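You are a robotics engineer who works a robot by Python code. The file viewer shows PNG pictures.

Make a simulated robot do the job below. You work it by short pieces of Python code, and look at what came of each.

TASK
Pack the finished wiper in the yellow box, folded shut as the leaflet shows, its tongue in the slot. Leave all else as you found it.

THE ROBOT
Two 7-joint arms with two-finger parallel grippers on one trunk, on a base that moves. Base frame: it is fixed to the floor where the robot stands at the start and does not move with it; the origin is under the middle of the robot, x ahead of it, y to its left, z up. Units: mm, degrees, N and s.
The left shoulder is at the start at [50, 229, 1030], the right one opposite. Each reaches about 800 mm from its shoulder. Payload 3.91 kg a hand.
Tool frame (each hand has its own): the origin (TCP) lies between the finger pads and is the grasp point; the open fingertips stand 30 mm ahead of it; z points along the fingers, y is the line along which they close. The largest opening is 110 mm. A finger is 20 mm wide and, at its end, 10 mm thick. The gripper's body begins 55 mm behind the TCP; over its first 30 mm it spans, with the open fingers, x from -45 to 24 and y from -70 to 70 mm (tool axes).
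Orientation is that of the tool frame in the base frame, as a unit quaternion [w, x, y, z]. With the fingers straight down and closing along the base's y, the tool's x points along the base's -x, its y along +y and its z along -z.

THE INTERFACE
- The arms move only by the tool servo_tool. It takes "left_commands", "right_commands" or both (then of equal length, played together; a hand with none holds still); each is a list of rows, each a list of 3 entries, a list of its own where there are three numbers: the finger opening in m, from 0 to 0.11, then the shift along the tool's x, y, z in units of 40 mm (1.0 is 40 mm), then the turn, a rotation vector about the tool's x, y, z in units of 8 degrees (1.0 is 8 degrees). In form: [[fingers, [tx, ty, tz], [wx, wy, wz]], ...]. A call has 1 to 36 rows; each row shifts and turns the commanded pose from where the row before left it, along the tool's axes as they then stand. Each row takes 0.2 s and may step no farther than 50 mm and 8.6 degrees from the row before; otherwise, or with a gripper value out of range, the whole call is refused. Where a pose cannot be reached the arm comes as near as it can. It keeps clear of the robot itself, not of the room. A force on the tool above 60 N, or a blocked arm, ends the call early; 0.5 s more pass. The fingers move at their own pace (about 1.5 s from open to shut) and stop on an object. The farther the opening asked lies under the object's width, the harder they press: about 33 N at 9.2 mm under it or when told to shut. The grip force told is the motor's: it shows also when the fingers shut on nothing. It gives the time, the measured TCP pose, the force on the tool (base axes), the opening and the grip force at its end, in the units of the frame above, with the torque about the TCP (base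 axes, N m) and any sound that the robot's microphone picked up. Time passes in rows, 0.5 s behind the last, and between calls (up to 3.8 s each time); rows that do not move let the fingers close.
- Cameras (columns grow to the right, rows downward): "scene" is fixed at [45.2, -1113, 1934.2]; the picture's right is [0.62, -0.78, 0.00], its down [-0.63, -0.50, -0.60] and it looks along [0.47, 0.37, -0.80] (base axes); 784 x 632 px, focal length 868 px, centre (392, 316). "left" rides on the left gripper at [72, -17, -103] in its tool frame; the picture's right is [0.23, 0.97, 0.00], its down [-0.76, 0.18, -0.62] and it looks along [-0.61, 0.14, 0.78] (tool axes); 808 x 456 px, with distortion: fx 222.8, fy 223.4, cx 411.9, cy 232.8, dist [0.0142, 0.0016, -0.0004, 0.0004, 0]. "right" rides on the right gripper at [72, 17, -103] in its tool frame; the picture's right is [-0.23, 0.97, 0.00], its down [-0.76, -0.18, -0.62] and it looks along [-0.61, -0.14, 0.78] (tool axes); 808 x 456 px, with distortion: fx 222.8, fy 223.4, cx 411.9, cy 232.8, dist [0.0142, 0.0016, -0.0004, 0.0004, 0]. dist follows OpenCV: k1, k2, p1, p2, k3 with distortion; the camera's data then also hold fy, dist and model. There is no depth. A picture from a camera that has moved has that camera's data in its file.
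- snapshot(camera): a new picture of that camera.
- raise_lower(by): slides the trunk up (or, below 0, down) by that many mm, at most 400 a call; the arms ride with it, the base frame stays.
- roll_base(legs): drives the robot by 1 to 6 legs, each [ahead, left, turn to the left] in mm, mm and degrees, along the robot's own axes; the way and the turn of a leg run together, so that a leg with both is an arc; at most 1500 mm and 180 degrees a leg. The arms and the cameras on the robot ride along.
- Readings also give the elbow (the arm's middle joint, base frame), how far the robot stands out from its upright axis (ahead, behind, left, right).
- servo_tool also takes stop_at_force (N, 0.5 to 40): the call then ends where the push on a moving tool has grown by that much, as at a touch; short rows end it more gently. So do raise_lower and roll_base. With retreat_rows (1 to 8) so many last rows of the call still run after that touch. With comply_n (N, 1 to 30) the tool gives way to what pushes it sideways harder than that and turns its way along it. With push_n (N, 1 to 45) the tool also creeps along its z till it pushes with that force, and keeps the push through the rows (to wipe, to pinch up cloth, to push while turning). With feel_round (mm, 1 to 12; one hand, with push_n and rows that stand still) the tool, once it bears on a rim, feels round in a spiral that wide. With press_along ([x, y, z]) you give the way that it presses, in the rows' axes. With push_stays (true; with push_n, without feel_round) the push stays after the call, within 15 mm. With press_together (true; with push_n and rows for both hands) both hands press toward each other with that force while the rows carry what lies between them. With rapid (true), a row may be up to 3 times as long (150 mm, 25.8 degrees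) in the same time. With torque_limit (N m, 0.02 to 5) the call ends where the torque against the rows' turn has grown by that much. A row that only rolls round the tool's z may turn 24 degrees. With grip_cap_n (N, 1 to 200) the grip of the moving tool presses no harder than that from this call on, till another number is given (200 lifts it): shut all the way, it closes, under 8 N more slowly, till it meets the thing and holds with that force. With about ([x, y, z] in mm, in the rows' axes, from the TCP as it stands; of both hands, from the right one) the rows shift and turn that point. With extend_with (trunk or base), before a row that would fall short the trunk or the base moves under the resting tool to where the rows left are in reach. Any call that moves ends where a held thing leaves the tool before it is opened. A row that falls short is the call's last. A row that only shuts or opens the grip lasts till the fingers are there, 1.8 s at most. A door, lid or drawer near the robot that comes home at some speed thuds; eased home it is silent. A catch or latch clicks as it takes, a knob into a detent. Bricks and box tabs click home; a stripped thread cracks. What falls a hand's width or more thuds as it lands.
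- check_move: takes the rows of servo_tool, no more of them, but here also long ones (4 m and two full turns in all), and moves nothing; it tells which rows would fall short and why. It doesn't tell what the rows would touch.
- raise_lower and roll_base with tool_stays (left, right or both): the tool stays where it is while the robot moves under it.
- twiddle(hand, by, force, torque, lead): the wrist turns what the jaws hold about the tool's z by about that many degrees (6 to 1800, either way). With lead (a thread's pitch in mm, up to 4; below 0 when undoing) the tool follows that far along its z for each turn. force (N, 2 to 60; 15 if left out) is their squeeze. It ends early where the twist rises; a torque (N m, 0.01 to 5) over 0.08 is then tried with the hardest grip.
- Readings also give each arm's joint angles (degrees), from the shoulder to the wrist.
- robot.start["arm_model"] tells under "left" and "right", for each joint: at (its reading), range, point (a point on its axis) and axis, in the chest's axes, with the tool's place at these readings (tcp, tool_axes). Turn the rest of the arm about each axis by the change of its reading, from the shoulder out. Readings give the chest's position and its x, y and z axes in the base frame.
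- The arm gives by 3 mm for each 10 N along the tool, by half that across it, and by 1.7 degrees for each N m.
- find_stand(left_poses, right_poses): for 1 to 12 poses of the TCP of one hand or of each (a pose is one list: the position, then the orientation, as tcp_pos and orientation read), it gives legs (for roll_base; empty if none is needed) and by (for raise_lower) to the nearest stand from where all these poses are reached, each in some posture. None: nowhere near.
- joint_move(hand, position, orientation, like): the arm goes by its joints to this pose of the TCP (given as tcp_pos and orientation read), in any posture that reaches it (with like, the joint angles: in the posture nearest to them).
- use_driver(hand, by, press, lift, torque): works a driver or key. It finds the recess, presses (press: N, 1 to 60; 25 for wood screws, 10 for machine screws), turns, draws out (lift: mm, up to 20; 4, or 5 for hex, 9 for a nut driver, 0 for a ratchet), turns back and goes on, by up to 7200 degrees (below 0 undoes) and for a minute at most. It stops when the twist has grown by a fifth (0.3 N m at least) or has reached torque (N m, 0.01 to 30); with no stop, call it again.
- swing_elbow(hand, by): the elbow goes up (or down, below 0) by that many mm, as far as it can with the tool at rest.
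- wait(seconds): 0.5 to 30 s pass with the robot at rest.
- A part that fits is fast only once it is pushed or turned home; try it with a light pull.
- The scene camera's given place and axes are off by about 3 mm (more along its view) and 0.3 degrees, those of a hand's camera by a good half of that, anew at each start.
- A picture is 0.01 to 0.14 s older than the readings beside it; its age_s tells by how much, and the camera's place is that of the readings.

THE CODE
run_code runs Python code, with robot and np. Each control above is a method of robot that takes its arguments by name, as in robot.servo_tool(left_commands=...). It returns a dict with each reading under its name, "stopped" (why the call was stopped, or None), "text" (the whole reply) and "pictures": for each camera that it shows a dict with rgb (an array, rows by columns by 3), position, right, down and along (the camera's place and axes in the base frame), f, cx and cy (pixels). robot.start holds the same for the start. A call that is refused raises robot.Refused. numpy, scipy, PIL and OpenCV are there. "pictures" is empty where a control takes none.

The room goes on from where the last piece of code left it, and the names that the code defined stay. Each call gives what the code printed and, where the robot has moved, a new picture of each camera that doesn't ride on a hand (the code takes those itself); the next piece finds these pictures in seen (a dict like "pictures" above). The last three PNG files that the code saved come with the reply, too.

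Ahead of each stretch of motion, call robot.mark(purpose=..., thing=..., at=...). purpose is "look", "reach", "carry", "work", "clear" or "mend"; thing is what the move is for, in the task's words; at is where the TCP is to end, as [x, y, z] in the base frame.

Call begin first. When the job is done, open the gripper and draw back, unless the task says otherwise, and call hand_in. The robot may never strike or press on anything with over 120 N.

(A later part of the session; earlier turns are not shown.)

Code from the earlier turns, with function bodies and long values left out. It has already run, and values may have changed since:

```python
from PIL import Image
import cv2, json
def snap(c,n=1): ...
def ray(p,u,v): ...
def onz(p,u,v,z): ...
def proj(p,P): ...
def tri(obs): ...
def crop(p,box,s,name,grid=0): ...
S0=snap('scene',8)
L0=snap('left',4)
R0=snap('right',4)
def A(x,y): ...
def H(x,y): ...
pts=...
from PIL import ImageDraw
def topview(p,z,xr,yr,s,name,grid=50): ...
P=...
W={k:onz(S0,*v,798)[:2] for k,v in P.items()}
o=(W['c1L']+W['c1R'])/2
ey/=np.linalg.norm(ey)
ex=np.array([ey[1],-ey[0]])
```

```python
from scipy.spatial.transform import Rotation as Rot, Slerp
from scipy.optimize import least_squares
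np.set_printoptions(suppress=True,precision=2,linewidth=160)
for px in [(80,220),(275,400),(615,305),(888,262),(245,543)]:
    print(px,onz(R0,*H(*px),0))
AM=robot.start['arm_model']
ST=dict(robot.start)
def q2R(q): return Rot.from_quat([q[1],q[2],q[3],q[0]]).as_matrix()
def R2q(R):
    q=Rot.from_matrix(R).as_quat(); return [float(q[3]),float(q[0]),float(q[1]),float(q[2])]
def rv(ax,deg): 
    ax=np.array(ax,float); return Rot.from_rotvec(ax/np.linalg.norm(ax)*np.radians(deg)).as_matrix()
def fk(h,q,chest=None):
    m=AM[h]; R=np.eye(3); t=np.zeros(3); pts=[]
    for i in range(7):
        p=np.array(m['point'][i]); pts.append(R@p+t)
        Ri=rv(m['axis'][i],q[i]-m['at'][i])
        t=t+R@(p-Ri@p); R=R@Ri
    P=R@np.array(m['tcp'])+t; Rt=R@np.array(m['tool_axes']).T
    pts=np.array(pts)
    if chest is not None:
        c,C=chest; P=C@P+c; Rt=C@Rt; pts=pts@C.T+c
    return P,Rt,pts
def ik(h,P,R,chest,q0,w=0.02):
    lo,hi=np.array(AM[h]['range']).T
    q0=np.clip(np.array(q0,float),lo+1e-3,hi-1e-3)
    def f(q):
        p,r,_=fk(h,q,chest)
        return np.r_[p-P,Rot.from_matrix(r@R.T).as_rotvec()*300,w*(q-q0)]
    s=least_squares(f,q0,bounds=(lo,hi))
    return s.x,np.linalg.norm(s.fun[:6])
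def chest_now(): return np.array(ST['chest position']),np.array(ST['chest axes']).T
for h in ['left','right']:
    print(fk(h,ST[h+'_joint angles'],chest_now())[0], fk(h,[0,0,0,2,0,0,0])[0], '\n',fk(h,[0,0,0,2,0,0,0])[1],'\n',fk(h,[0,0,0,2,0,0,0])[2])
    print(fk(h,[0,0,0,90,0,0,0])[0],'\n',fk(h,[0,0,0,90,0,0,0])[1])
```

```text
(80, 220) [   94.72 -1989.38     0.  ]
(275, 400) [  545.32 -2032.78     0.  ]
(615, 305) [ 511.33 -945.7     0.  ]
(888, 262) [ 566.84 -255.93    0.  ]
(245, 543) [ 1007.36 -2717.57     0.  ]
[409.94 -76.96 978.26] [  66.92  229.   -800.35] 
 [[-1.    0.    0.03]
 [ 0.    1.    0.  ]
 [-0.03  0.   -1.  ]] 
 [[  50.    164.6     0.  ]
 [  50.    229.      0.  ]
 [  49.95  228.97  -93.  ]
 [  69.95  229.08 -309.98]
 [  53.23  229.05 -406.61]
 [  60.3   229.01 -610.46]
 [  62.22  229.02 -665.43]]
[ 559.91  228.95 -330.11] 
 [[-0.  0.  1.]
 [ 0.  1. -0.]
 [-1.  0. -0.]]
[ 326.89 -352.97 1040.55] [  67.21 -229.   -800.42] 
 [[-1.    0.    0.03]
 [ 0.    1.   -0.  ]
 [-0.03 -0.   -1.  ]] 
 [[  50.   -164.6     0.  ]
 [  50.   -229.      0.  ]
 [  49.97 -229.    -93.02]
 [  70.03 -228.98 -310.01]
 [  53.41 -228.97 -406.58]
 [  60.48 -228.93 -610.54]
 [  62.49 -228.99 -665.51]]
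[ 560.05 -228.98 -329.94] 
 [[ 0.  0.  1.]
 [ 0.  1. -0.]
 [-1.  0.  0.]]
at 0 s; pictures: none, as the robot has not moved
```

```python
ZT=797.0
EX=np.r_[ex,0];EY=np.r_[ey,0];EZ=np.array([0,0,1.]);O0=np.r_[o,ZT]
B0=np.stack([EX,EY,EZ],1)
def bw(u,v,z,O=None,B=None): return (O0 if O is None else O)+(B0 if B is None else B)@np.array([u,v,z],float)
def frame(x=None,y=None,z=None):
    n=lambda a:np.array(a,float)/np.linalg.norm(a)
    z=n(z)
    if x is not None:
        x=n(np.array(x,float)-z*np.dot(x,z)); y=np.cross(z,x)
    else:
        y=n(np.array(y,float)-z*np.dot(y,z)); x=np.cross(y,z)
    return np.stack([x,y,z],1)
def chest_at(u,v,zc): 
    c=bw(u,v,0); c[2]=zc; return c,B0
def multi(h,P,R,ch,n=25,seed=0):
    rng=np.random.default_rng(seed); lo,hi=np.array(AM[h]['range']).T; out=[]
    for i in range(n):
        q,e=ik(h,P,R,ch,lo+(hi-lo)*rng.uniform(.15,.85,7),w=0.002)
        if e<1.5: out.append(q)
    return out
def seq(h,poses,ch,q0,show=True,w=0.02):
    q=np.array(q0,float);res=[]
    for P,R in poses:
        q,e=ik(h,P,R,ch,q,w); el=fk(h,q,ch)[2][3]
        res.append(q)
        if show: print(q.round(0),round(e,1),'elbow',(B0.T@(el-O0)).round(0))
    return res
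for ub,zc in [(-400,1100)]:
    ch=chest_at(ub,0,zc)
    print('pick')
    Rp=frame(x=-EX,z=-EZ); Rq=frame(x=EY,z=-EZ)
    seq('left',[(bw(212,335,130),Rp),(bw(212,335,32),Rp),(bw(130,170,130),rv(EZ,-45)@Rp),(bw(40,0,32),Rq),(bw(-17,0,32),Rq)],ch,[60,30,-30,40,0,-80,0])
    for h,s in [('left',1),('right',-1)]:
        for xs in [1,-1]:
            print(h,xs)
            ps=[]
            for th in [0,45,90,135,190]:
                R=rv(EX,s*th)@frame(x=EY*s*xs,z=EX)
                t1=min(th,90);r=np.radians
                vv=207+31*np.cos(r(t1))+22*np.cos(r(th)); zz=31*np.sin(r(t1))+22*np.sin(r(th))
                ps.append((bw(-57-8,s*vv,zz),R))
            seq(h,ps,ch,[-30,15,0,105,0,15,s*xs*90])
```

```text
pick
[  68.   18.  -15.   49.   23. -115.   -1.] 0.0 elbow [-68. 320. 211.]
[  60.   17.  -15.   46.   22. -104.   -2.] 0.0 elbow [-84. 317. 170.]
[  67.   25.  -49.   83.   63. -115.   -1.] 0.0 elbow [-82. 348. 202.]
[  59.   10.  -66.   90.   59. -105.  -21.] 0.0 elbow [-81. 266. 153.]
[  55.   12.  -67.  103.   58. -109.  -12.] 0.0 elbow [-93. 278. 135.]
left 1
[-41. -11.  13. 125. -66.  19. -25.] 0.0 elbow [-536.  173.   61.]
[-43. -12.  10. 133. -85.  16. -53.] 0.0 elbow [-544.  166.   68.]
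[ -45.   -5.   -3.  135. -108.    2.  -77.] 0.0 elbow [-555.  201.   71.]
[ -45.   -5.   -6.  134. -132.   -2. -101.] 0.0 elbow [-555.  201.   71.]
[ -45.   -5.   -7.  130. -159.   -5. -129.] 0.0 elbow [-552.  201.   69.]
left -1
[ -42.   30.  -11.  125. -102.  -29. -151.] 0.0 elbow [-516.  380.   88.]
[ -45.    4.    1.  133. -139.   -3. -172.] 0.0 elbow [-554.  252.   70.]
[ -46.   17.    6.  137. -164.    3. -172.] 78.1 elbow [-547.  324.   82.]
[ -38.   56.   15.  144. -164.   30. -172.] 186.4 elbow [-438.  490.  160.]
[ -66.  147.   37.  144. -164.   95. -145.] 186.9 elbow [-100.  388.  397.]
right 1
[-44.   5.   4. 125.   4.   9. -88.] 0.0 elbow [-548. -256.   66.]
[ -45.    2.    3.  132.  -20.    2. -112.] 0.0 elbow [-554. -239.   69.]
[ -45.   -3.   -4.  135.  -47.   -1. -138.] 0.0 elbow [-555. -211.   70.]
[ -43.    6.  -12.  134.  -92.  -13. -136.] 0.0 elbow [-547. -259.   65.]
[ -44.    1.  -10.  130. -118.   -9. -168.] 0.0 elbow [-550. -232.   65.]
right -1
[-44.   5.   4. 125.   4.   9.  92.] 0.0 elbow [-548. -256.   66.]
[-45.   2.   3. 132. -20.   2.  68.] 0.0 elbow [-554. -239.   69.]
[-45.  -3.  -4. 135. -47.  -1.  42.] 0.0 elbow [-555. -211.   70.]
[-45.  -9.  -5. 134. -70.   3.  16.] 0.0 elbow [-554. -181.   74.]
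[ -43.    7.  -13.  130. -105.  -15.    2.] 0.0 elbow [-544. -261.   62.]
at 0 s; pictures: none, as the robot has not moved
```

```python
def upd(r,show=True):
    global ST
    for k,v in r.items():
        if k not in('pictures','text'): ST[k]=v
    if show: print(r['text'])
    return r
tgt=bw(-385,0,0)[:2]; th=np.radians(-5.0)
d=tgt-np.array([0.7,0])
V=np.array([[np.sin(th)/th,-(1-np.cos(th))/th],[(1-np.cos(th))/th,np.sin(th)/th]])
a,l=np.linalg.solve(V,d); print(a,l)
robot.mark(purpose='reach',thing='wiper',at=[798,-352,830])
upd(robot.raise_lower(by=130),False)
r=upd(robot.roll_base(legs=[[float(a),float(l),-5.0]]))
```

```text
202.17926270871348 -625.0801007594517
time_s: 8.1
left_tcp_pos: [576.4, -744.9, 1107.4]
left_orientation: [0.0, 0.041, 0.999, 0.0]
left_ft_force: [-0.7, -0.5, -0.5]
left_moment: [0.0, 0.01, -0.01]
left_width: 109.9
left_grasp_force: 0.1
left_joint angles: [90.5, -3.7, -64.5, 80.4, 86.0, -115.2, 83.4]
left_elbow: [550.0, -473.7, 1172.3]
right_tcp_pos: [470.4, -1012.8, 1169.2]
right_orientation: [0.0, 0.042, 0.999, 0.0]
right_ft_force: [0.3, -0.2, -0.3]
right_moment: [0.02, 0.02, -0.01]
right_width: 110.0
right_grasp_force: 0.0
right_joint angles: [-0.8, 116.9, 24.7, 114.7, -55.4, 97.9, -146.6]
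right_elbow: [201.4, -1139.8, 1307.2]
trunk travel left (down, up): [-380.0, 123.0]
robot x, y, heading: [175.1, -633.7, -4.8]
stands out: [455.0, 295.0, 295.0, 575.0]
chest position: [174.9, -633.0, 1160.2]
chest axes: [[0.9965, -0.0838, -0.0002], [0.0838, 0.9965, 0.0002], [0.0002, -0.0002, 1.0]]
at 8 s; pictures: scene
```

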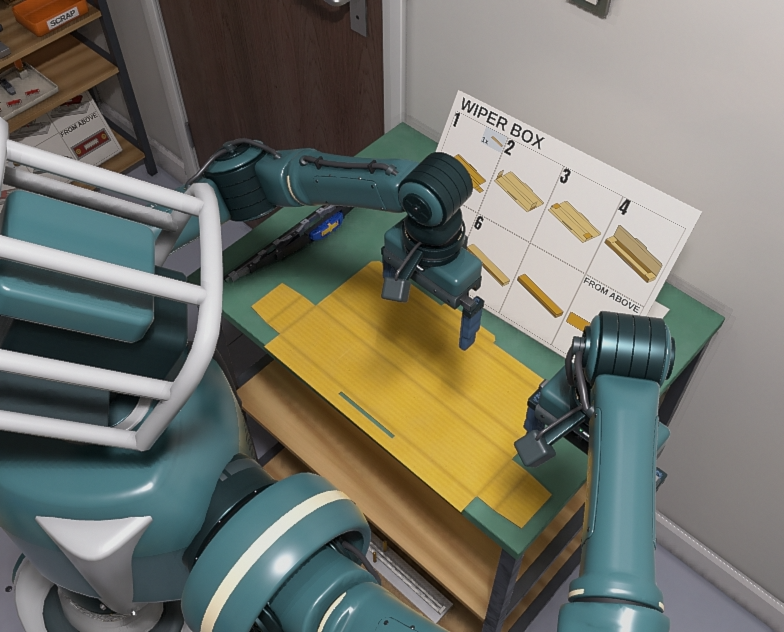

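```python
L1=snap('left',4);R1=snap('right',4)
crop(L1,(0,0,808,456),2,'a.png',50);crop(R1,(0,0,808,456),2,'b.png',50)
```

```text
at 8 s; pictures: a.png, b.png
```

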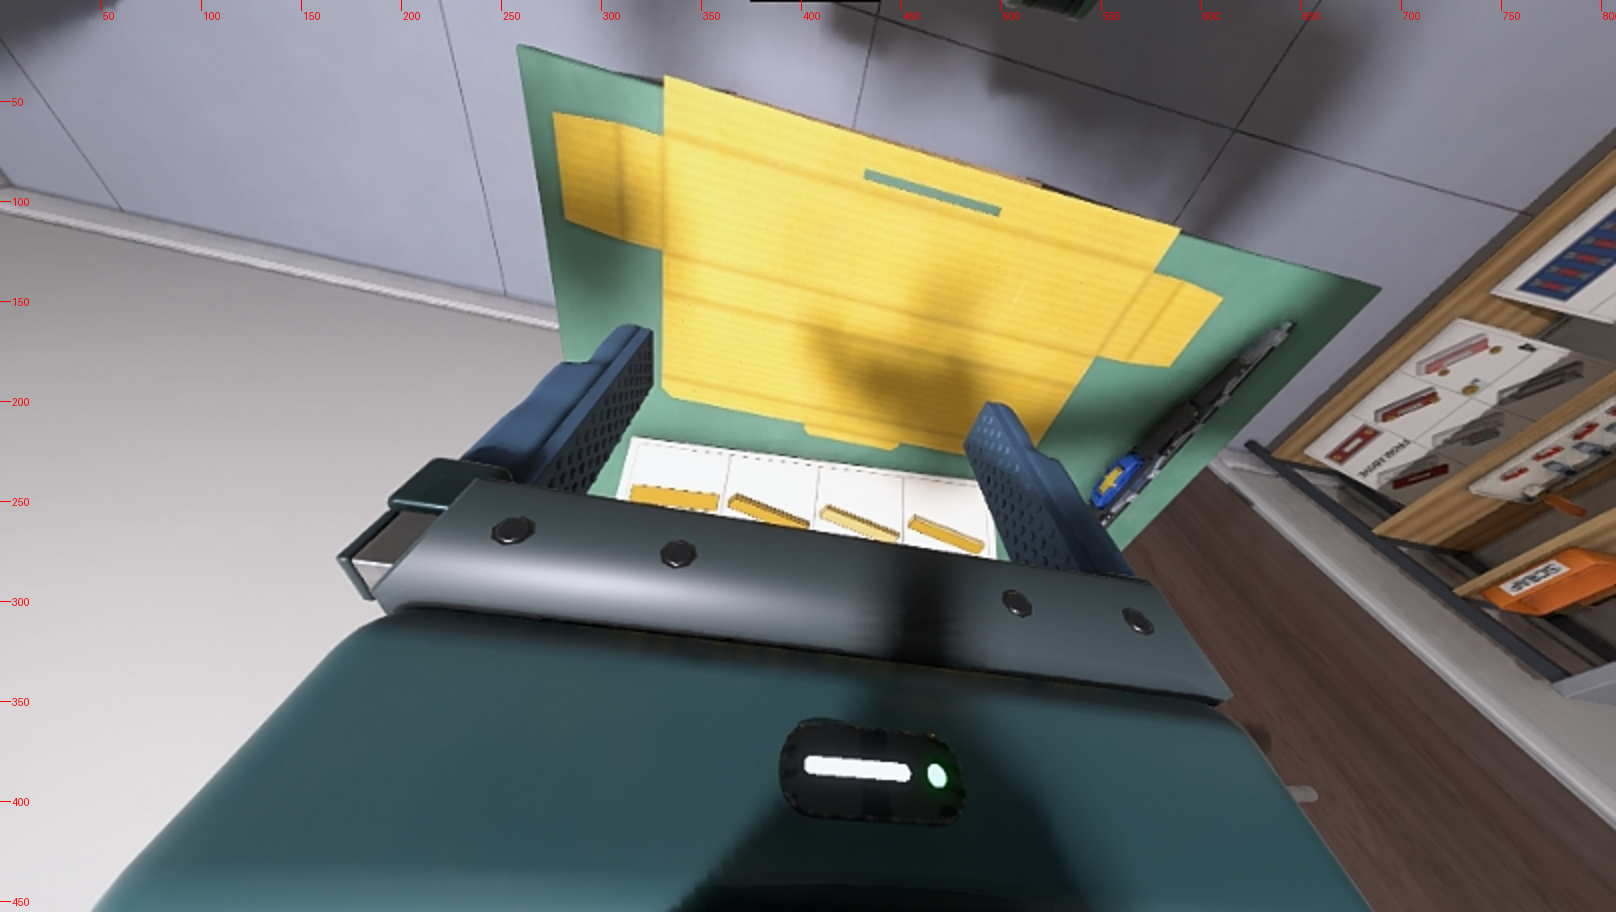

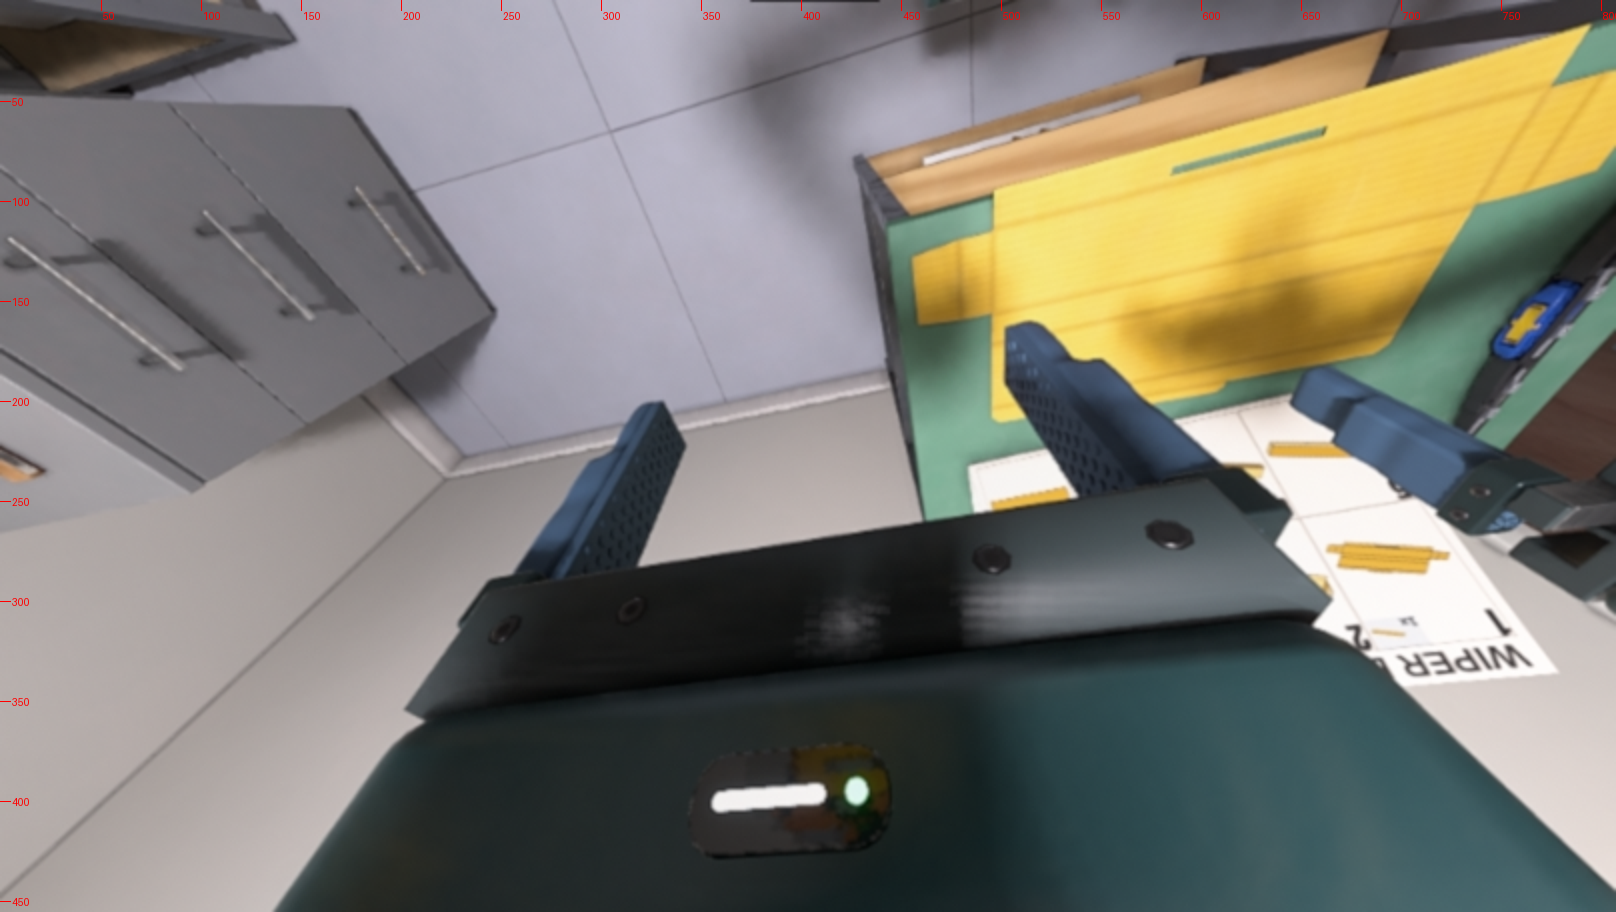

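```python
from scipy.ndimage import map_coordinates, gaussian_filter
names=['ox','oy','yaw','z','L','fw','e0','e1','fl','f0','f1','lip','ton','tw','s0','s1','sw','he']
p0=dict(ox=o[0],oy=o[1],yaw=-5.04,z=798,L=207,fw=-34.5,e0=0,e1=79.5,fl=283,f0=5,f1=74.5,lip=222,ton=234.5,tw=55,s0=-15,s1=-9,sw=57,he=238.5)
def segs(p):
    out=[]
    for s in(1,-1):
        out+=[((p['fw'],0),(p['fw'],s*p['L']),(-1,0)),((p['fw'],s*p['L']),(p['e0'],s*p['L']),(0,s)),((p['e0'],s*p['L']),(p['e0'],s*p['he']),(-1,0)),
        ((p['e0'],s*p['he']),(p['f0'],s*p['fl']),(-1,0)),((p['f0'],s*p['fl']),(p['f1'],s*p['fl']),(0,s)),((p['f1'],s*p['fl']),(p['e1'],s*p['he']),(1,0)),
        ((p['e1'],s*p['L']),(p['e1'],s*p['he']),(1,0)),((p['e1'],s*p['L']),(p['lip']-12,s*p['L']),(0,s)),((p['lip'],s*(p['L']-12)),(p['lip'],s*p['tw']),(1,0)),
        ((p['ton'],0),(p['ton'],s*(p['tw']-8)),(1,0)),((p['s0'],0),(p['s0'],s*p['sw']),(1,0)),((p['s1'],0),(p['s1'],s*p['sw']),(-1,0))]
    return out
nseg=[max(2,int(np.hypot(a[0]-b[0],a[1]-b[1])/7)) for a,b,n in segs(p0)]
def model(p):
    Pp=[];Nn=[];Tt=[]
    for (a,b,n),k in zip(segs(p),nseg):
        a=np.array(a,float);b=np.array(b,float);Ln=np.linalg.norm(b-a)
        for t in np.linspace(5/Ln,1-5/Ln,k): Pp.append(a+(b-a)*t);Nn.append(n);Tt.append((b-a)/Ln)
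    c,s=np.cos(np.radians(p['yaw'])),np.sin(np.radians(p['yaw']));M=np.array([[c,-s],[s,c],[0,0]])
    return np.array(Pp)@M.T+[p['ox'],p['oy'],p['z']],np.array(Nn)@M.T,np.array(Tt)@M.T
def corr(p,d):
    q=dict(p);C=np.stack([p['right'],p['down'],p['along']],1)
    U,_,Vt=np.linalg.svd(C);C=U@Vt
    q['position']=p['position']+C@d[:3];C2=C@Rot.from_rotvec(np.radians(d[3:])).as_matrix()
    q['right'],q['down'],q['along']=C2.T;return q
def yel(p):
    a=(p['rgb'].astype(float)/255);return a[...,0]-a[...,2]
def edges(pic,Pw,Nw,Tw,rng=3.5):
    Y=yel(pic);uv=proj(pic,Pw);t=proj(pic,Pw+Tw)-uv;n=np.stack([t[:,1],-t[:,0]],1);n/=np.linalg.norm(n,axis=1)[:,None]
    n*=np.sign(np.sum(n*(proj(pic,Pw+Nw)-uv),1))[:,None]
    ss=np.linspace(-rng,rng,29);res=[]
    for i in range(len(uv)):
        if not(5<uv[i,0]<Y.shape[1]-5 and 5<uv[i,1]<Y.shape[0]-5) or (Pw[i]-pic['position'])@pic['along']<20: continue
        c=uv[i]+ss[:,None]*n[i];v=map_coordinates(Y,[c[:,1],c[:,0]],order=1)
        hi=v[:6].mean();lo=v[14:].min()
        if hi<.35 or lo>.08: continue
        k=np.argmax(v<(hi+lo)/2)
        if k==0: continue
        s0=ss[k-1]+(ss[k]-ss[k-1])*(v[k-1]-(hi+lo)/2)/(v[k-1]-v[k])
        res.append((i,uv[i]+s0*n[i],n[i]))
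    return res
views=[(S0,0),(L0,1),(L1,1),(R0,2),(R1,2)]
x=np.r_[[p0[k] for k in names],np.zeros(18),np.zeros(3)]
sig=np.r_[3,3,5,.3,.3,.3,[1.7]*3,[.17]*3,[1.7]*3,[.17]*3]
nn=len(names)
for it in range(4):
    p=dict(zip(names,x));Pw,Nw,Tw=model(p)
    E=[edges(corr(v,x[nn+6*c:nn+6*c+6]),Pw,Nw,Tw) for v,c in views]
    def f(x):
        Pw=model(dict(zip(names,x)))[0];r=[]
        for (v,c),e in zip(views,E):
            idx=[a[0] for a in e];uv=proj(corr(v,x[nn+6*c:nn+6*c+6]),Pw[idx])
            r+=list((np.sum((uv-np.array([a[1] for a in e]))*np.array([a[2] for a in e]),1)+x[-3+c])/0.8)
        return np.r_[r,x[nn:nn+18]/sig,x[-3:]/.3]
    s=least_squares(f,x,loss='soft_l1');x=s.x
    print([len(e) for e in E],np.std(s.fun))
BP=dict(zip(names,x.round(2)));print(BP);CAL={k:x[nn+6*i:nn+6*i+6] for i,k in enumerate(['scene','left','right'])};print(CAL,x[-3:])
print(np.sqrt(np.diag(np.linalg.inv(s.jac.T@s.jac)))[:5])
```

```text
[199, 79, 95, 80, 59] 0.25544278821088606
[197, 90, 229, 86, 141] 0.25078463528259914
[187, 90, 219, 87, 157] 0.2655215743639725
[190, 89, 223, 88, 162] 0.2694680561020409
{'ox': np.float64(569.38), 'oy': np.float64(-664.1), 'yaw': np.float64(-5.04), 'z': np.float64(800.4), 'L': np.float64(207.64), 'fw': np.float64(-49.97), 'e0': np.float64(-15.06), 'e1': np.float64(64.47), 'fl': np.float64(284.71), 'f0': np.float64(-9.97), 'f1': np.float64(59.63), 'lip': np.float64(207.27), 'ton': np.float64(219.92), 'tw': np.float64(67.51), 's0': np.float64(-30.63), 's1': np.float64(-23.89), 'sw': np.float64(73.13), 'he': np.float64(238.86)}
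{'scene': array([-0.58,  0.65, -6.2 ,  0.07, -0.2 ,  0.19]), 'left': array([ 2.89,  0.62, -0.7 , -0.19, -0.  ,  0.01]), 'right': array([-1.54,  0.11,  3.08,  0.04,  0.07, -0.07])} [ 0.01  0.08 -0.07]
[176375.2   15557.65      0.04      1.64      0.37]
at 8 s; pictures: none, as the robot has not moved
```

```python
O0=np.r_[np.array([BP['ox'],BP['oy']])+BP['e0']*ex,799.0]; print(O0)
def C(p,k): return corr(p,CAL[k])
def boxview(p,z,ur,vr,s,name=None,grid=50,O=None,B=None):
    O=O0 if O is None else O;B=B0 if B is None else B
    us=np.arange(ur[1],ur[0],-1/s); vs=np.arange(vr[1],vr[0],-1/s)
    U,V=np.meshgrid(us,vs,indexing='ij')
    P=np.stack([U.ravel(),V.ravel(),np.full(U.size,z)],1)@B.T+O
    uv=proj(p,P).reshape(len(us),len(vs),2).astype(np.float32)
    out=cv2.remap(p['rgb'],uv[...,0],uv[...,1],cv2.INTER_CUBIC)
    im=Image.fromarray(out);d=ImageDraw.Draw(im)
    for x in range(int(np.ceil(ur[0]/grid))*grid,int(ur[1]),grid):
        for y in range(int(np.ceil(vr[0]/grid))*grid,int(vr[1]),grid):
            u=(vr[1]-y)*s;v=(ur[1]-x)*s
            d.line([(u-3,v),(u+3,v)],fill=(255,0,0));d.line([(u,v-3),(u,v+3)],fill=(255,0,0))
        d.text((2,(ur[1]-x)*s-5),str(x),fill=(255,0,255))
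    for y in range(int(np.ceil(vr[0]/grid))*grid,int(vr[1]),grid):
        d.text(((vr[1]-y)*s-10,2),str(y),fill=(255,0,255))
    if name: im.save(name)
    return out,us,vs,im
from scipy.signal import find_peaks
for nm,p in [('S0',C(S0,'scene')),('L1',C(L1,'left'))]:
    out,us,vs,_=boxview(p,1.4,(-40,240),(-290,290),4)
    g=out.astype(float)[...,:2].sum(2)
    for vr in [(-190,-80),(-40,40),(80,190)]:
        pr=gaussian_filter(g[:,(vs>vr[0])&(vs<vr[1])].mean(1),4);k,_=find_peaks(-pr,prominence=6);print(nm,vr,us[k])
    pr=gaussian_filter(g[(us>10)&(us<70)].mean(0),4);k,_=find_peaks(-pr,prominence=6);print(nm,vs[k])
a=boxview(C(S0,'scene'),0,(-60,440),(-330,430),2.2,'a.png')
b=boxview(C(L1,'left'),0,(-60,440),(-330,430),2.2,'b.png')
```

```text
[ 554.38 -662.78  799.  ]
S0 (-190, -80) [215.75 200.25 188.75 181.   173.25 165.75 158.   150.25 142.75 135.   127.5  114.75 105.75  98.    81.25  67.75  60.    52.25  44.5   37.    29.25  21.75
  14.    -1.5  -11.5  -19.25 -27.   -36.5 ]
S0 (-40, 40) [222.   199.75 188.5  181.25 173.25 165.5  158.   150.25 142.5  134.75 127.25 114.75 105.5   97.75  81.5   67.5   60.    52.25  44.5   37.    29.25  21.5
  13.75  -1.75 -11.75 -27.   -36.75]
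S0 (80, 190) [215.25 199.75 188.5  181.   173.25 165.5  157.75 150.   142.25 134.75 127.   114.75 105.25  97.5   81.    67.5   59.75  52.    44.5   36.75  29.    21.5
  13.75  -1.75 -12.   -19.5  -27.   -37.25]
S0 [ 239.    207.25  -75.   -207.75 -239.5 ]
L1 (-190, -80) [200.5  115.    81.25  -1.5  -35.75]
L1 (-40, 40) [222.25 199.25 150.5  116.    81.5   -1.5  -12.  ]
L1 (80, 190) [226.25 212.   198.25 180.   116.    81.25  67.5   59.75  52.    44.5   36.75  29.25  21.5   14.    -1.75 -12.   -36.25]
L1 [ 239.25  207.25   50.5  -208.25 -240.25]
at 8 s; pictures: a.png, b.png
```

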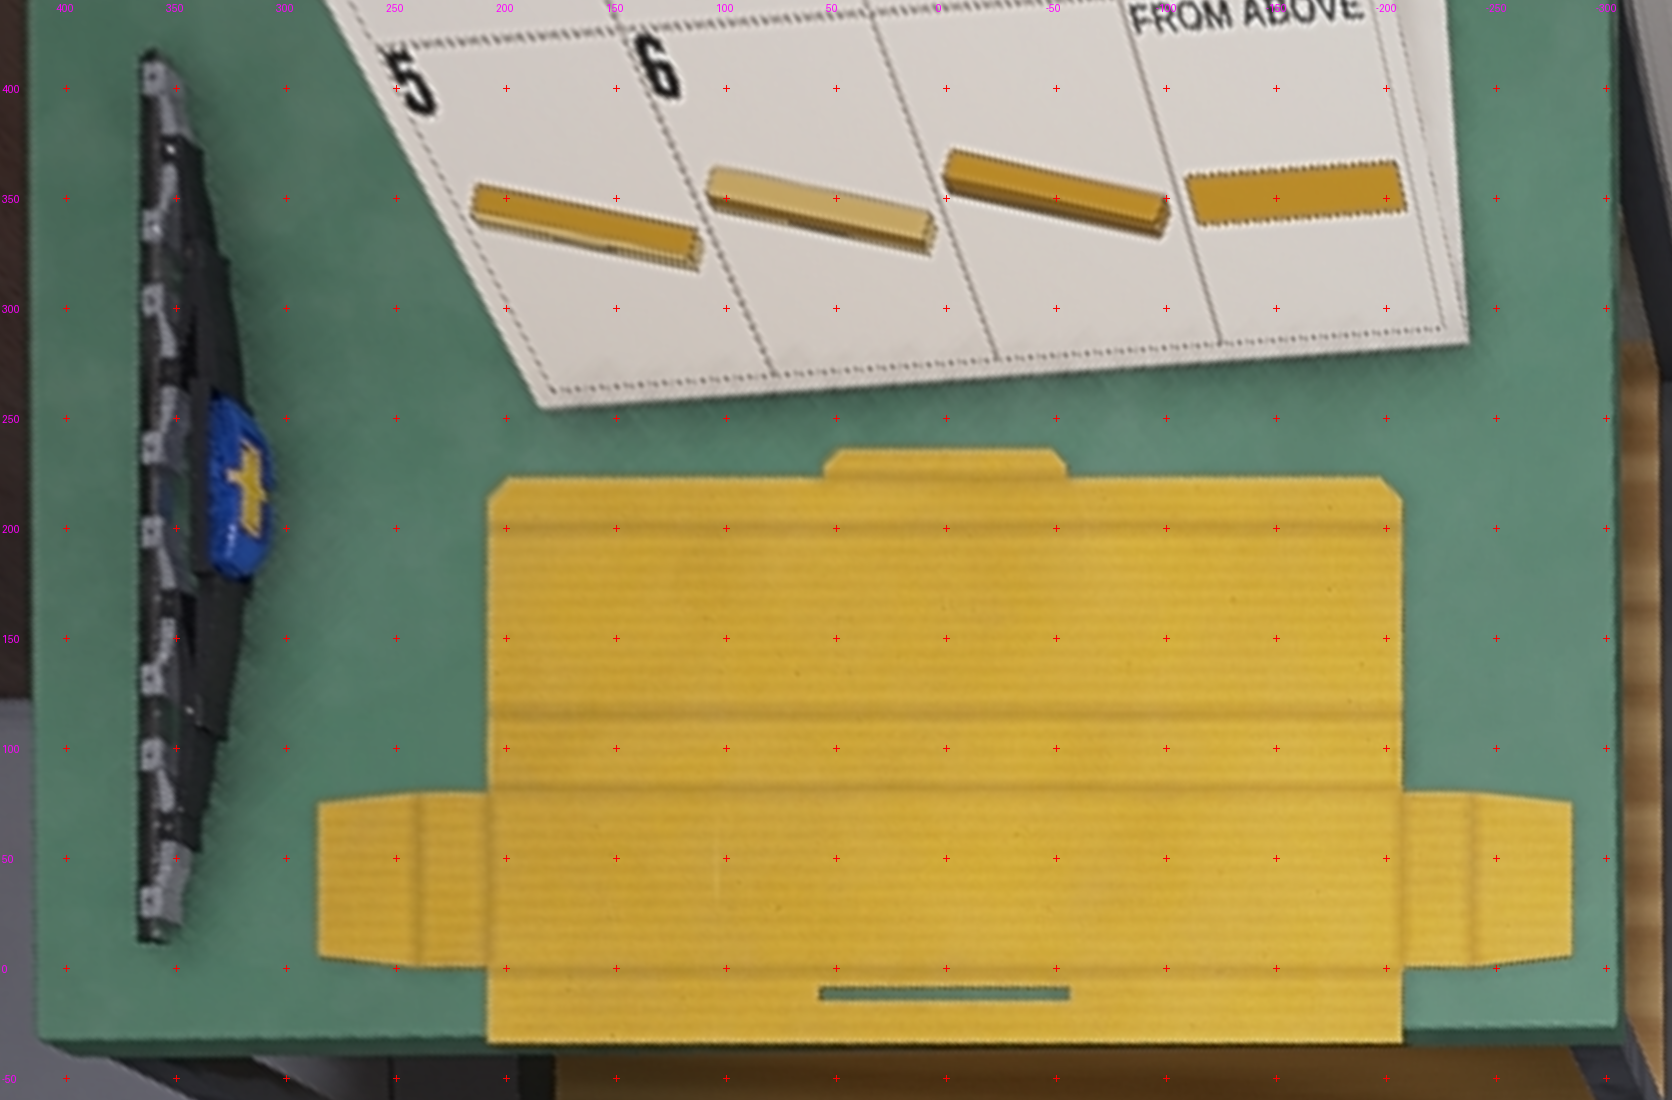

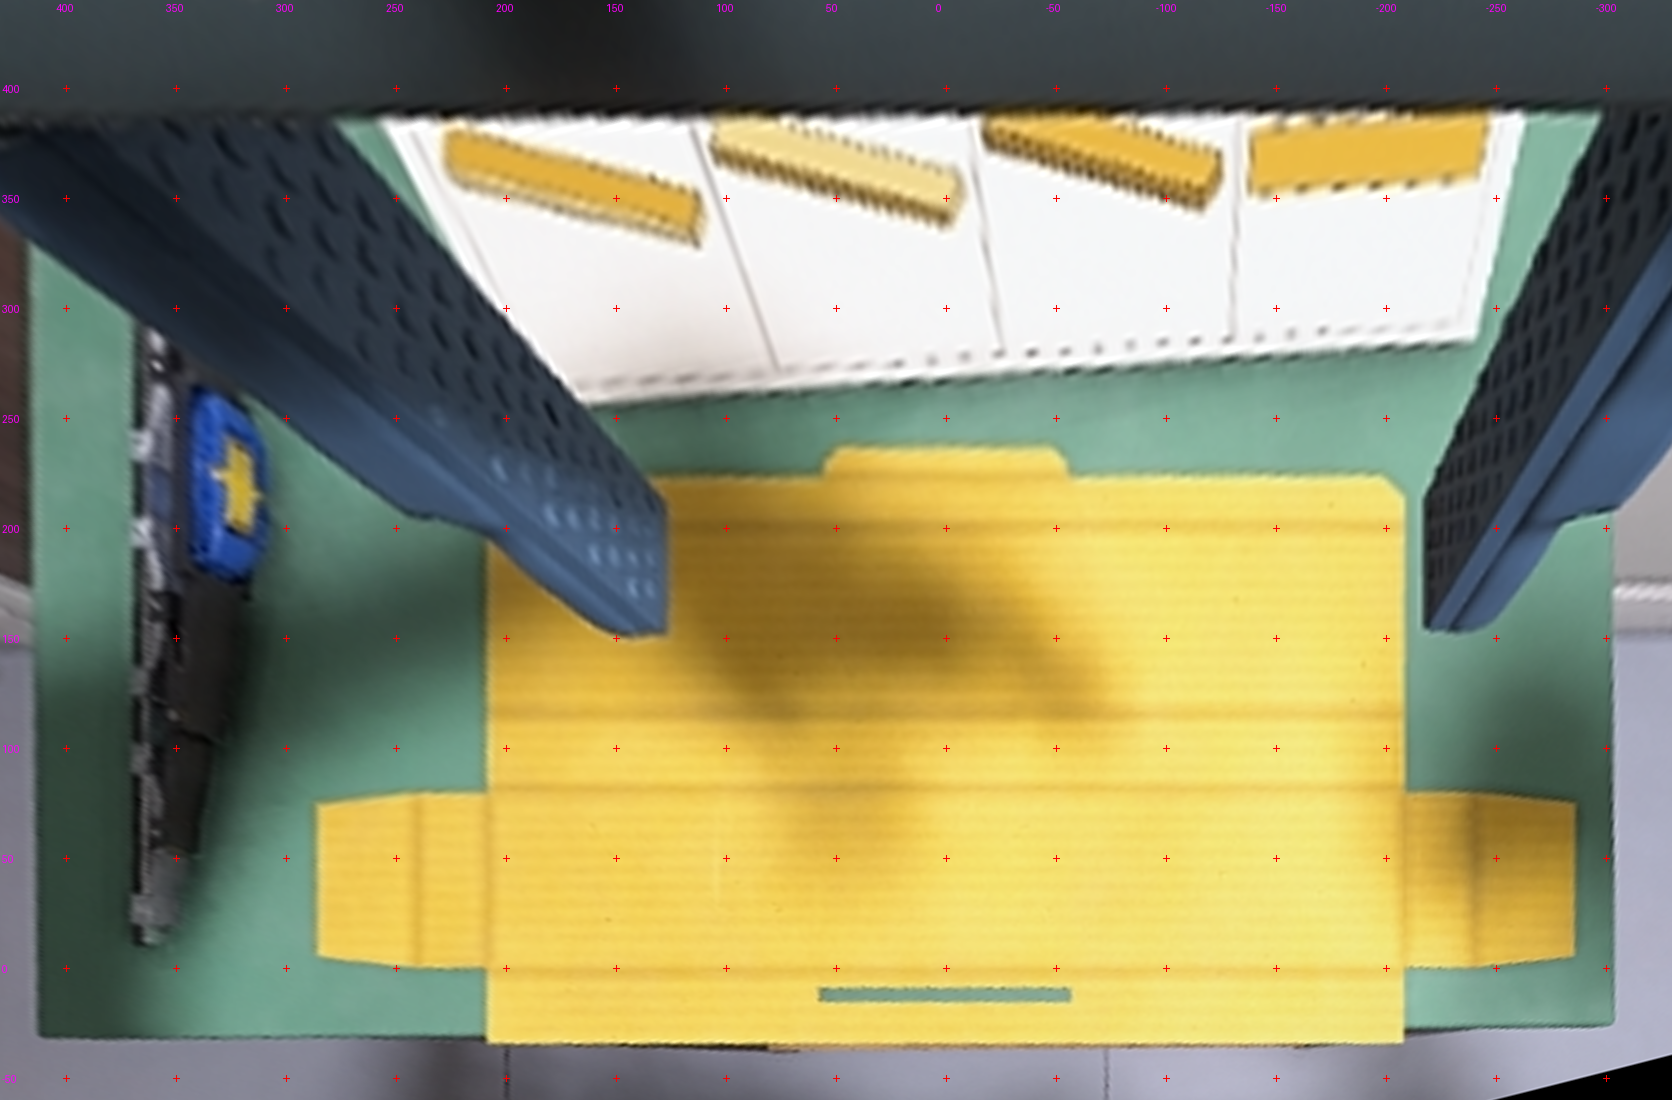

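```python
def pose(h): return np.array(ST[h+'_tcp_pos'],float),q2R(ST[h+'_orientation'])
def mkrows(start,path):
    P,R=start;rows=[]
    for Pn,Rn,g in path:
        t=R.T@(Pn-P)/40; w=np.degrees(Rot.from_matrix(R.T@Rn).as_rotvec())/8
        rows.append([float(g)/1000,[float(a) for a in t],[float(a) for a in w]]);P,R=Pn,Rn
    return rows
def line(a,b,g,n=None,step=35,ang=7.5,ease=False):
    (P0,Ra),(P1,Rb)=a[:2],b[:2]
    w=Rot.from_matrix(Ra.T@Rb).as_rotvec()
    if n is None: n=max(1,int(np.ceil(max(np.linalg.norm(P1-P0)/step,np.degrees(np.linalg.norm(w))/ang)*(1.35 if ease else 1))))
    ts=np.arange(1,n+1)/n
    if ease: ts=0.35*ts+0.65*(1-np.cos(np.pi*ts))/2
    return [(P0+(P1-P0)*t,Ra@Rot.from_rotvec(w*t).as_matrix(),g) for t in ts]
def bez(a,ctrl,b,g,n):
    (P0,Ra),(P1,Rb)=a[:2],b[:2];w=Rot.from_matrix(Ra.T@Rb).as_rotvec()
    from math import comb
    pts=[P0]+list(ctrl)+[P1];m=len(pts)-1
    f=lambda t:sum(comb(m,i)*t**i*(1-t)**(m-i)*pts[i] for i in range(m+1))
    T=np.linspace(0,1,200);X=np.array([f(t) for t in T]);s=np.r_[0,np.cumsum(np.linalg.norm(np.diff(X,axis=0),axis=1))];s/=s[-1]
    ts=np.arange(1,n+1)/n;te=0.45*ts+0.55*(1-np.cos(np.pi*ts))/2
    return [(f(np.interp(e,s,T)),Ra@Rot.from_rotvec(w*t).as_matrix(),g) for t,e in zip(ts,te)]
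def tb(P): return B0.T@(np.array(P)-O0)
def status():
    for h in['left','right']:
        P,R=pose(h);print(h,'uvz',tb(P).round(1),'F',(B0.T@np.array(ST[h+'_ft_force'])).round(1),'M',(B0.T@np.array(ST[h+'_moment'])).round(2),'w',ST[h+'_width'],'g',ST[h+'_grasp_force'],'q',np.round(ST[h+'_joint angles']),'x',(B0.T@R[:,0]).round(3),'z',(B0.T@R[:,2]).round(3))
def go(left=None,right=None,check=False,**kw):
    a={}
    if left is not None: a['left_commands']=mkrows(pose('left'),left)
    if right is not None: a['right_commands']=mkrows(pose('right'),right)
    if check:
        r=robot.check_move(**a);print(r['text']);return r
    r=upd(robot.servo_tool(**a,**kw),False)
    print('stopped:',r['stopped'],'t',r['time_s'])
    known=('time_s','left_','right_','trunk travel','robot x','stands out','chest ')
    ex_=[l for l in r['text'].split('\n') if not l.startswith(known)]
    if ex_: print(ex_)
    status();return r
Rp=frame(x=-EX,z=-EZ); Rq=frame(x=EY,z=-EZ)
pa=bez(pose('left'),[bw(150,300,220)],(bw(210,331.5,85),Rp),85,18)
go(left=pa,check=True)
seq('left',[(p[0],p[1]) for p in pa[::3]]+[(bw(210,331.5,32),Rp)],chest_now(),ST['left_joint angles'])
```

```text
every row is in reach
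[  90.   -1.  -65.   82.   86. -115.   83.] 0.0 elbow [-22. 202. 370.]
[  87.   10.  -64.   89.   86. -115.   78.] 0.0 elbow [-23. 261. 353.]
[  83.   24.  -64.   93.   84. -113.   67.] 0.0 elbow [-42. 335. 334.]
[  79.   36.  -65.   90.   80. -109.   50.] 0.0 elbow [-74. 394. 319.]
[  75.   42.  -66.   79.   76. -101.   34.] 0.0 elbow [-94. 418. 307.]
[ 73.  40. -68.  64.  74. -93.  21.] 0.0 elbow [-91. 410. 293.]
[ 67.  34. -70.  50.  71. -83.  14.] 0.0 elbow [-83. 384. 264.]
at 8 s; pictures: scene
```

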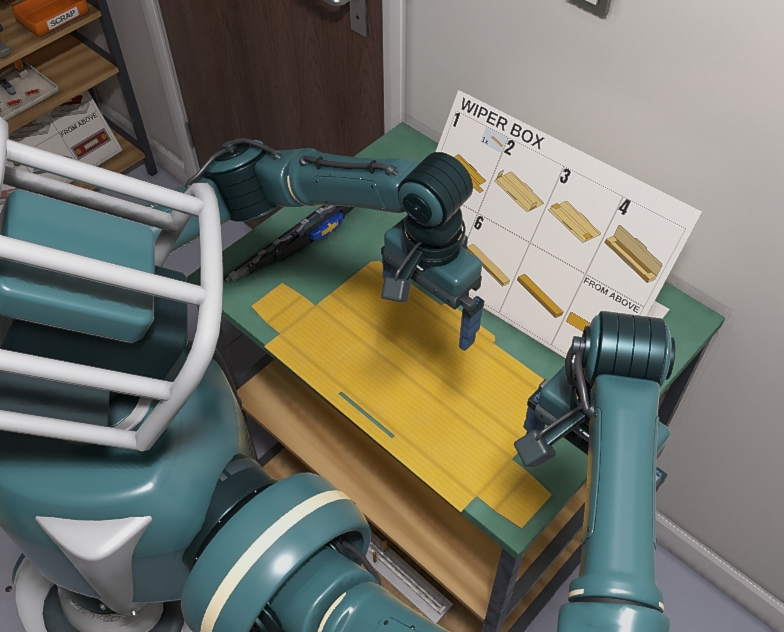

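```python
robot.mark(purpose='reach',thing='wiper',at=bw(210,331.5,32).tolist())
go(left=pa)
L2=snap('left',4)
crop(L2,(0,0,808,456),2,'a.png',50)
_=boxview(C(L2,'left'),10,(-10,440),(220,440),3.5,'b.png',grid=20)
```

```text
stopped: None t 12.1
["left joints allow a turn about the tool's z of: [190.0, -150.0]"]
left uvz [209.7 332.7  85. ] F [ 0.2 -0.9 -0.3] M [0.01 0.   0.01] w 85.0 g 0.0 q [ 79.  38. -86.  55.  84. -83.  17.] x [-1.   -0.01  0.  ] z [-0. -0. -1.]
right uvz [ -52.9 -355.8  370.3] F [-0.2 -0.4 -0.8] M [-0.    0.01  0.01] w 110.0 g 0.2 q [  -1.  117.   25.  114.  -55.   98. -147.] x [-1. -0.  0.] z [ 0.  0. -1.]
at 12 s; pictures: scene, a.png, b.png
```

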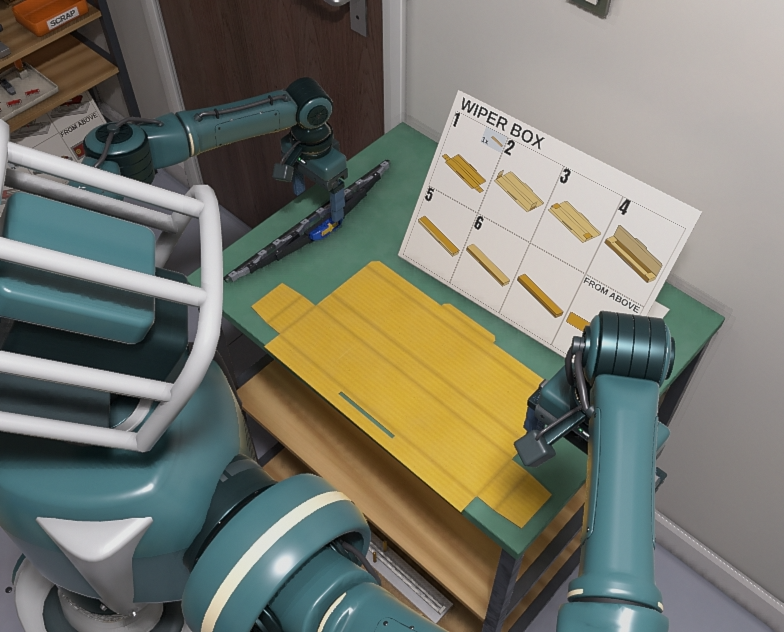

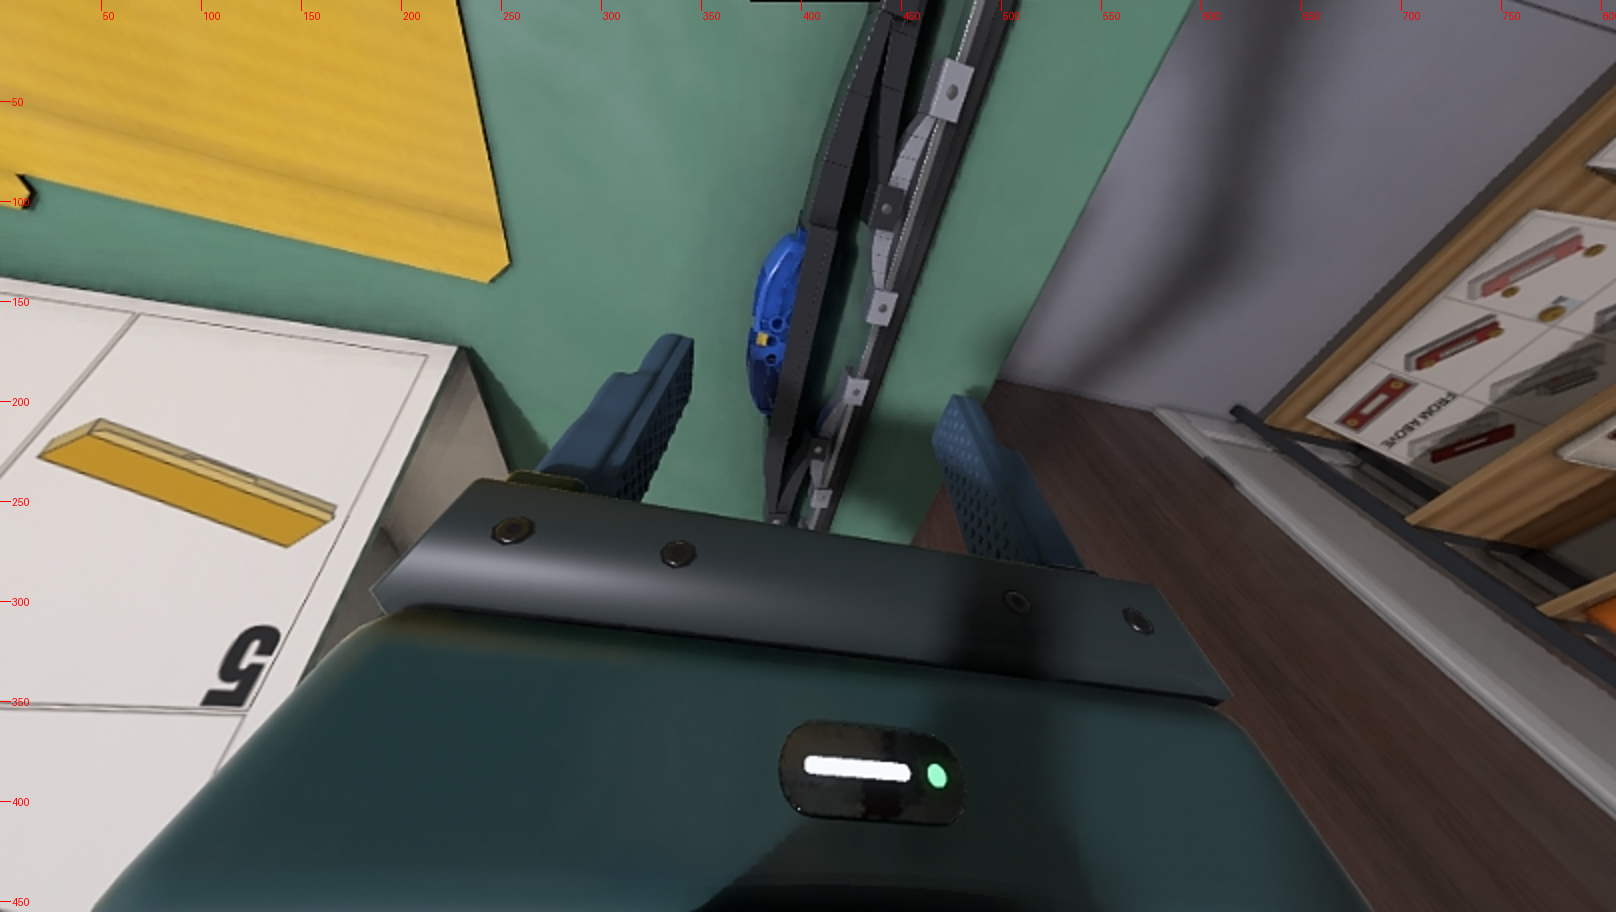

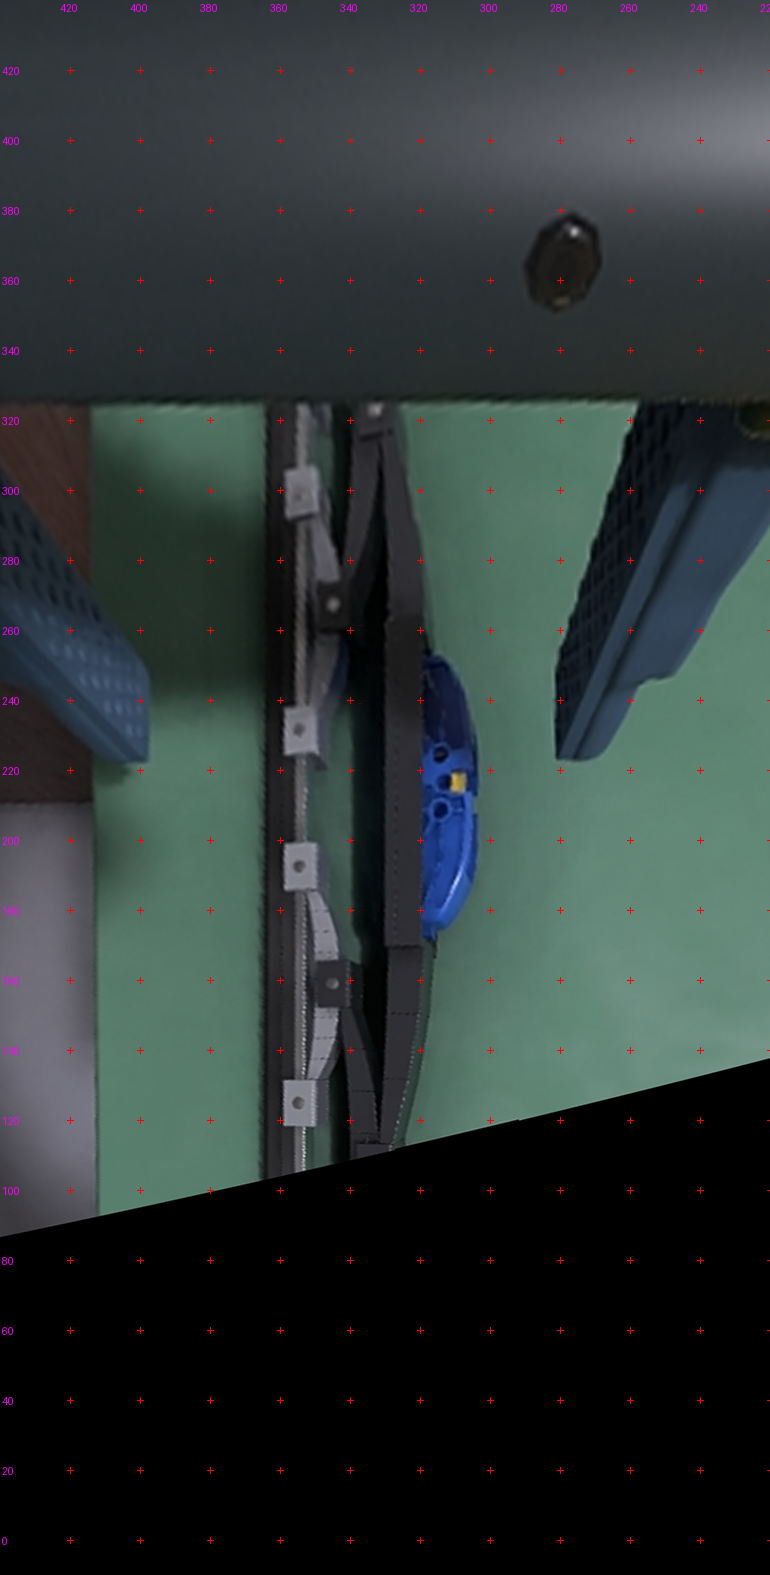

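```python
im=Image.fromarray(L2['rgb']).crop((0,190,190,300)).rotate(180).resize((1520,880),Image.LANCZOS);im.save('c.png')
go(left=line(pose('left'),(bw(211.5,333.5,38),Rp),80,n=3))
P,R=pose('left')
r=go(left=line(pose('left'),(bw(211.5,333.5,25),Rp),80,n=8),stop_at_force=3)
```

```text
stopped: None t 13.0
["left joints allow a turn about the tool's z of: [180.0, -160.0]"]
left uvz [212.1 333.   38.9] F [-0.2  0.5  0.1] M [-0.02 -0.02  0.01] w 79.9 g 0.1 q [ 75.  35. -86.  50.  83. -79.  14.] x [-1.    0.01  0.  ] z [-0. -0. -1.]
right uvz [ -53.  -355.9  370.3] F [-0.2  0.1 -0.5] M [ 0.   -0.03  0.  ] w 110.0 g 0.0 q [  -1.  117.   25.  114.  -55.   98. -147.] x [-1. -0.  0.] z [ 0.  0. -1.]
stopped: stopped in row 7 (left hand): the force on the tool changed by as much as was asked; the commanded pose now lies on the row's line, as far along as the tool got t 14.8
["left joints allow a turn about the tool's z of: [180.0, -160.0]", "stopped in row 7 (left hand): the force on the tool changed by as much as was asked; the commanded pose now lies on the row's line, as far along as the tool got"]
left uvz [211.4 333.   31.1] F [-0.6 -0.2  0.7] M [-0.01  0.01 -0.01] w 79.9 g 0.0 q [ 74.  35. -85.  49.  83. -78.  14.] x [-1.    0.01  0.  ] z [-0. -0. -1.]
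right uvz [ -53.2 -356.   370.3] F [-0.6  0.4  0.4] M [-0.03  0.01  0.02] w 110.0 g 0.0 q [  -1.  117.   25.  114.  -55.   98. -147.] x [-1. -0.  0.] z [ 0.  0. -1.]
at 15 s; pictures: scene, c.png
```

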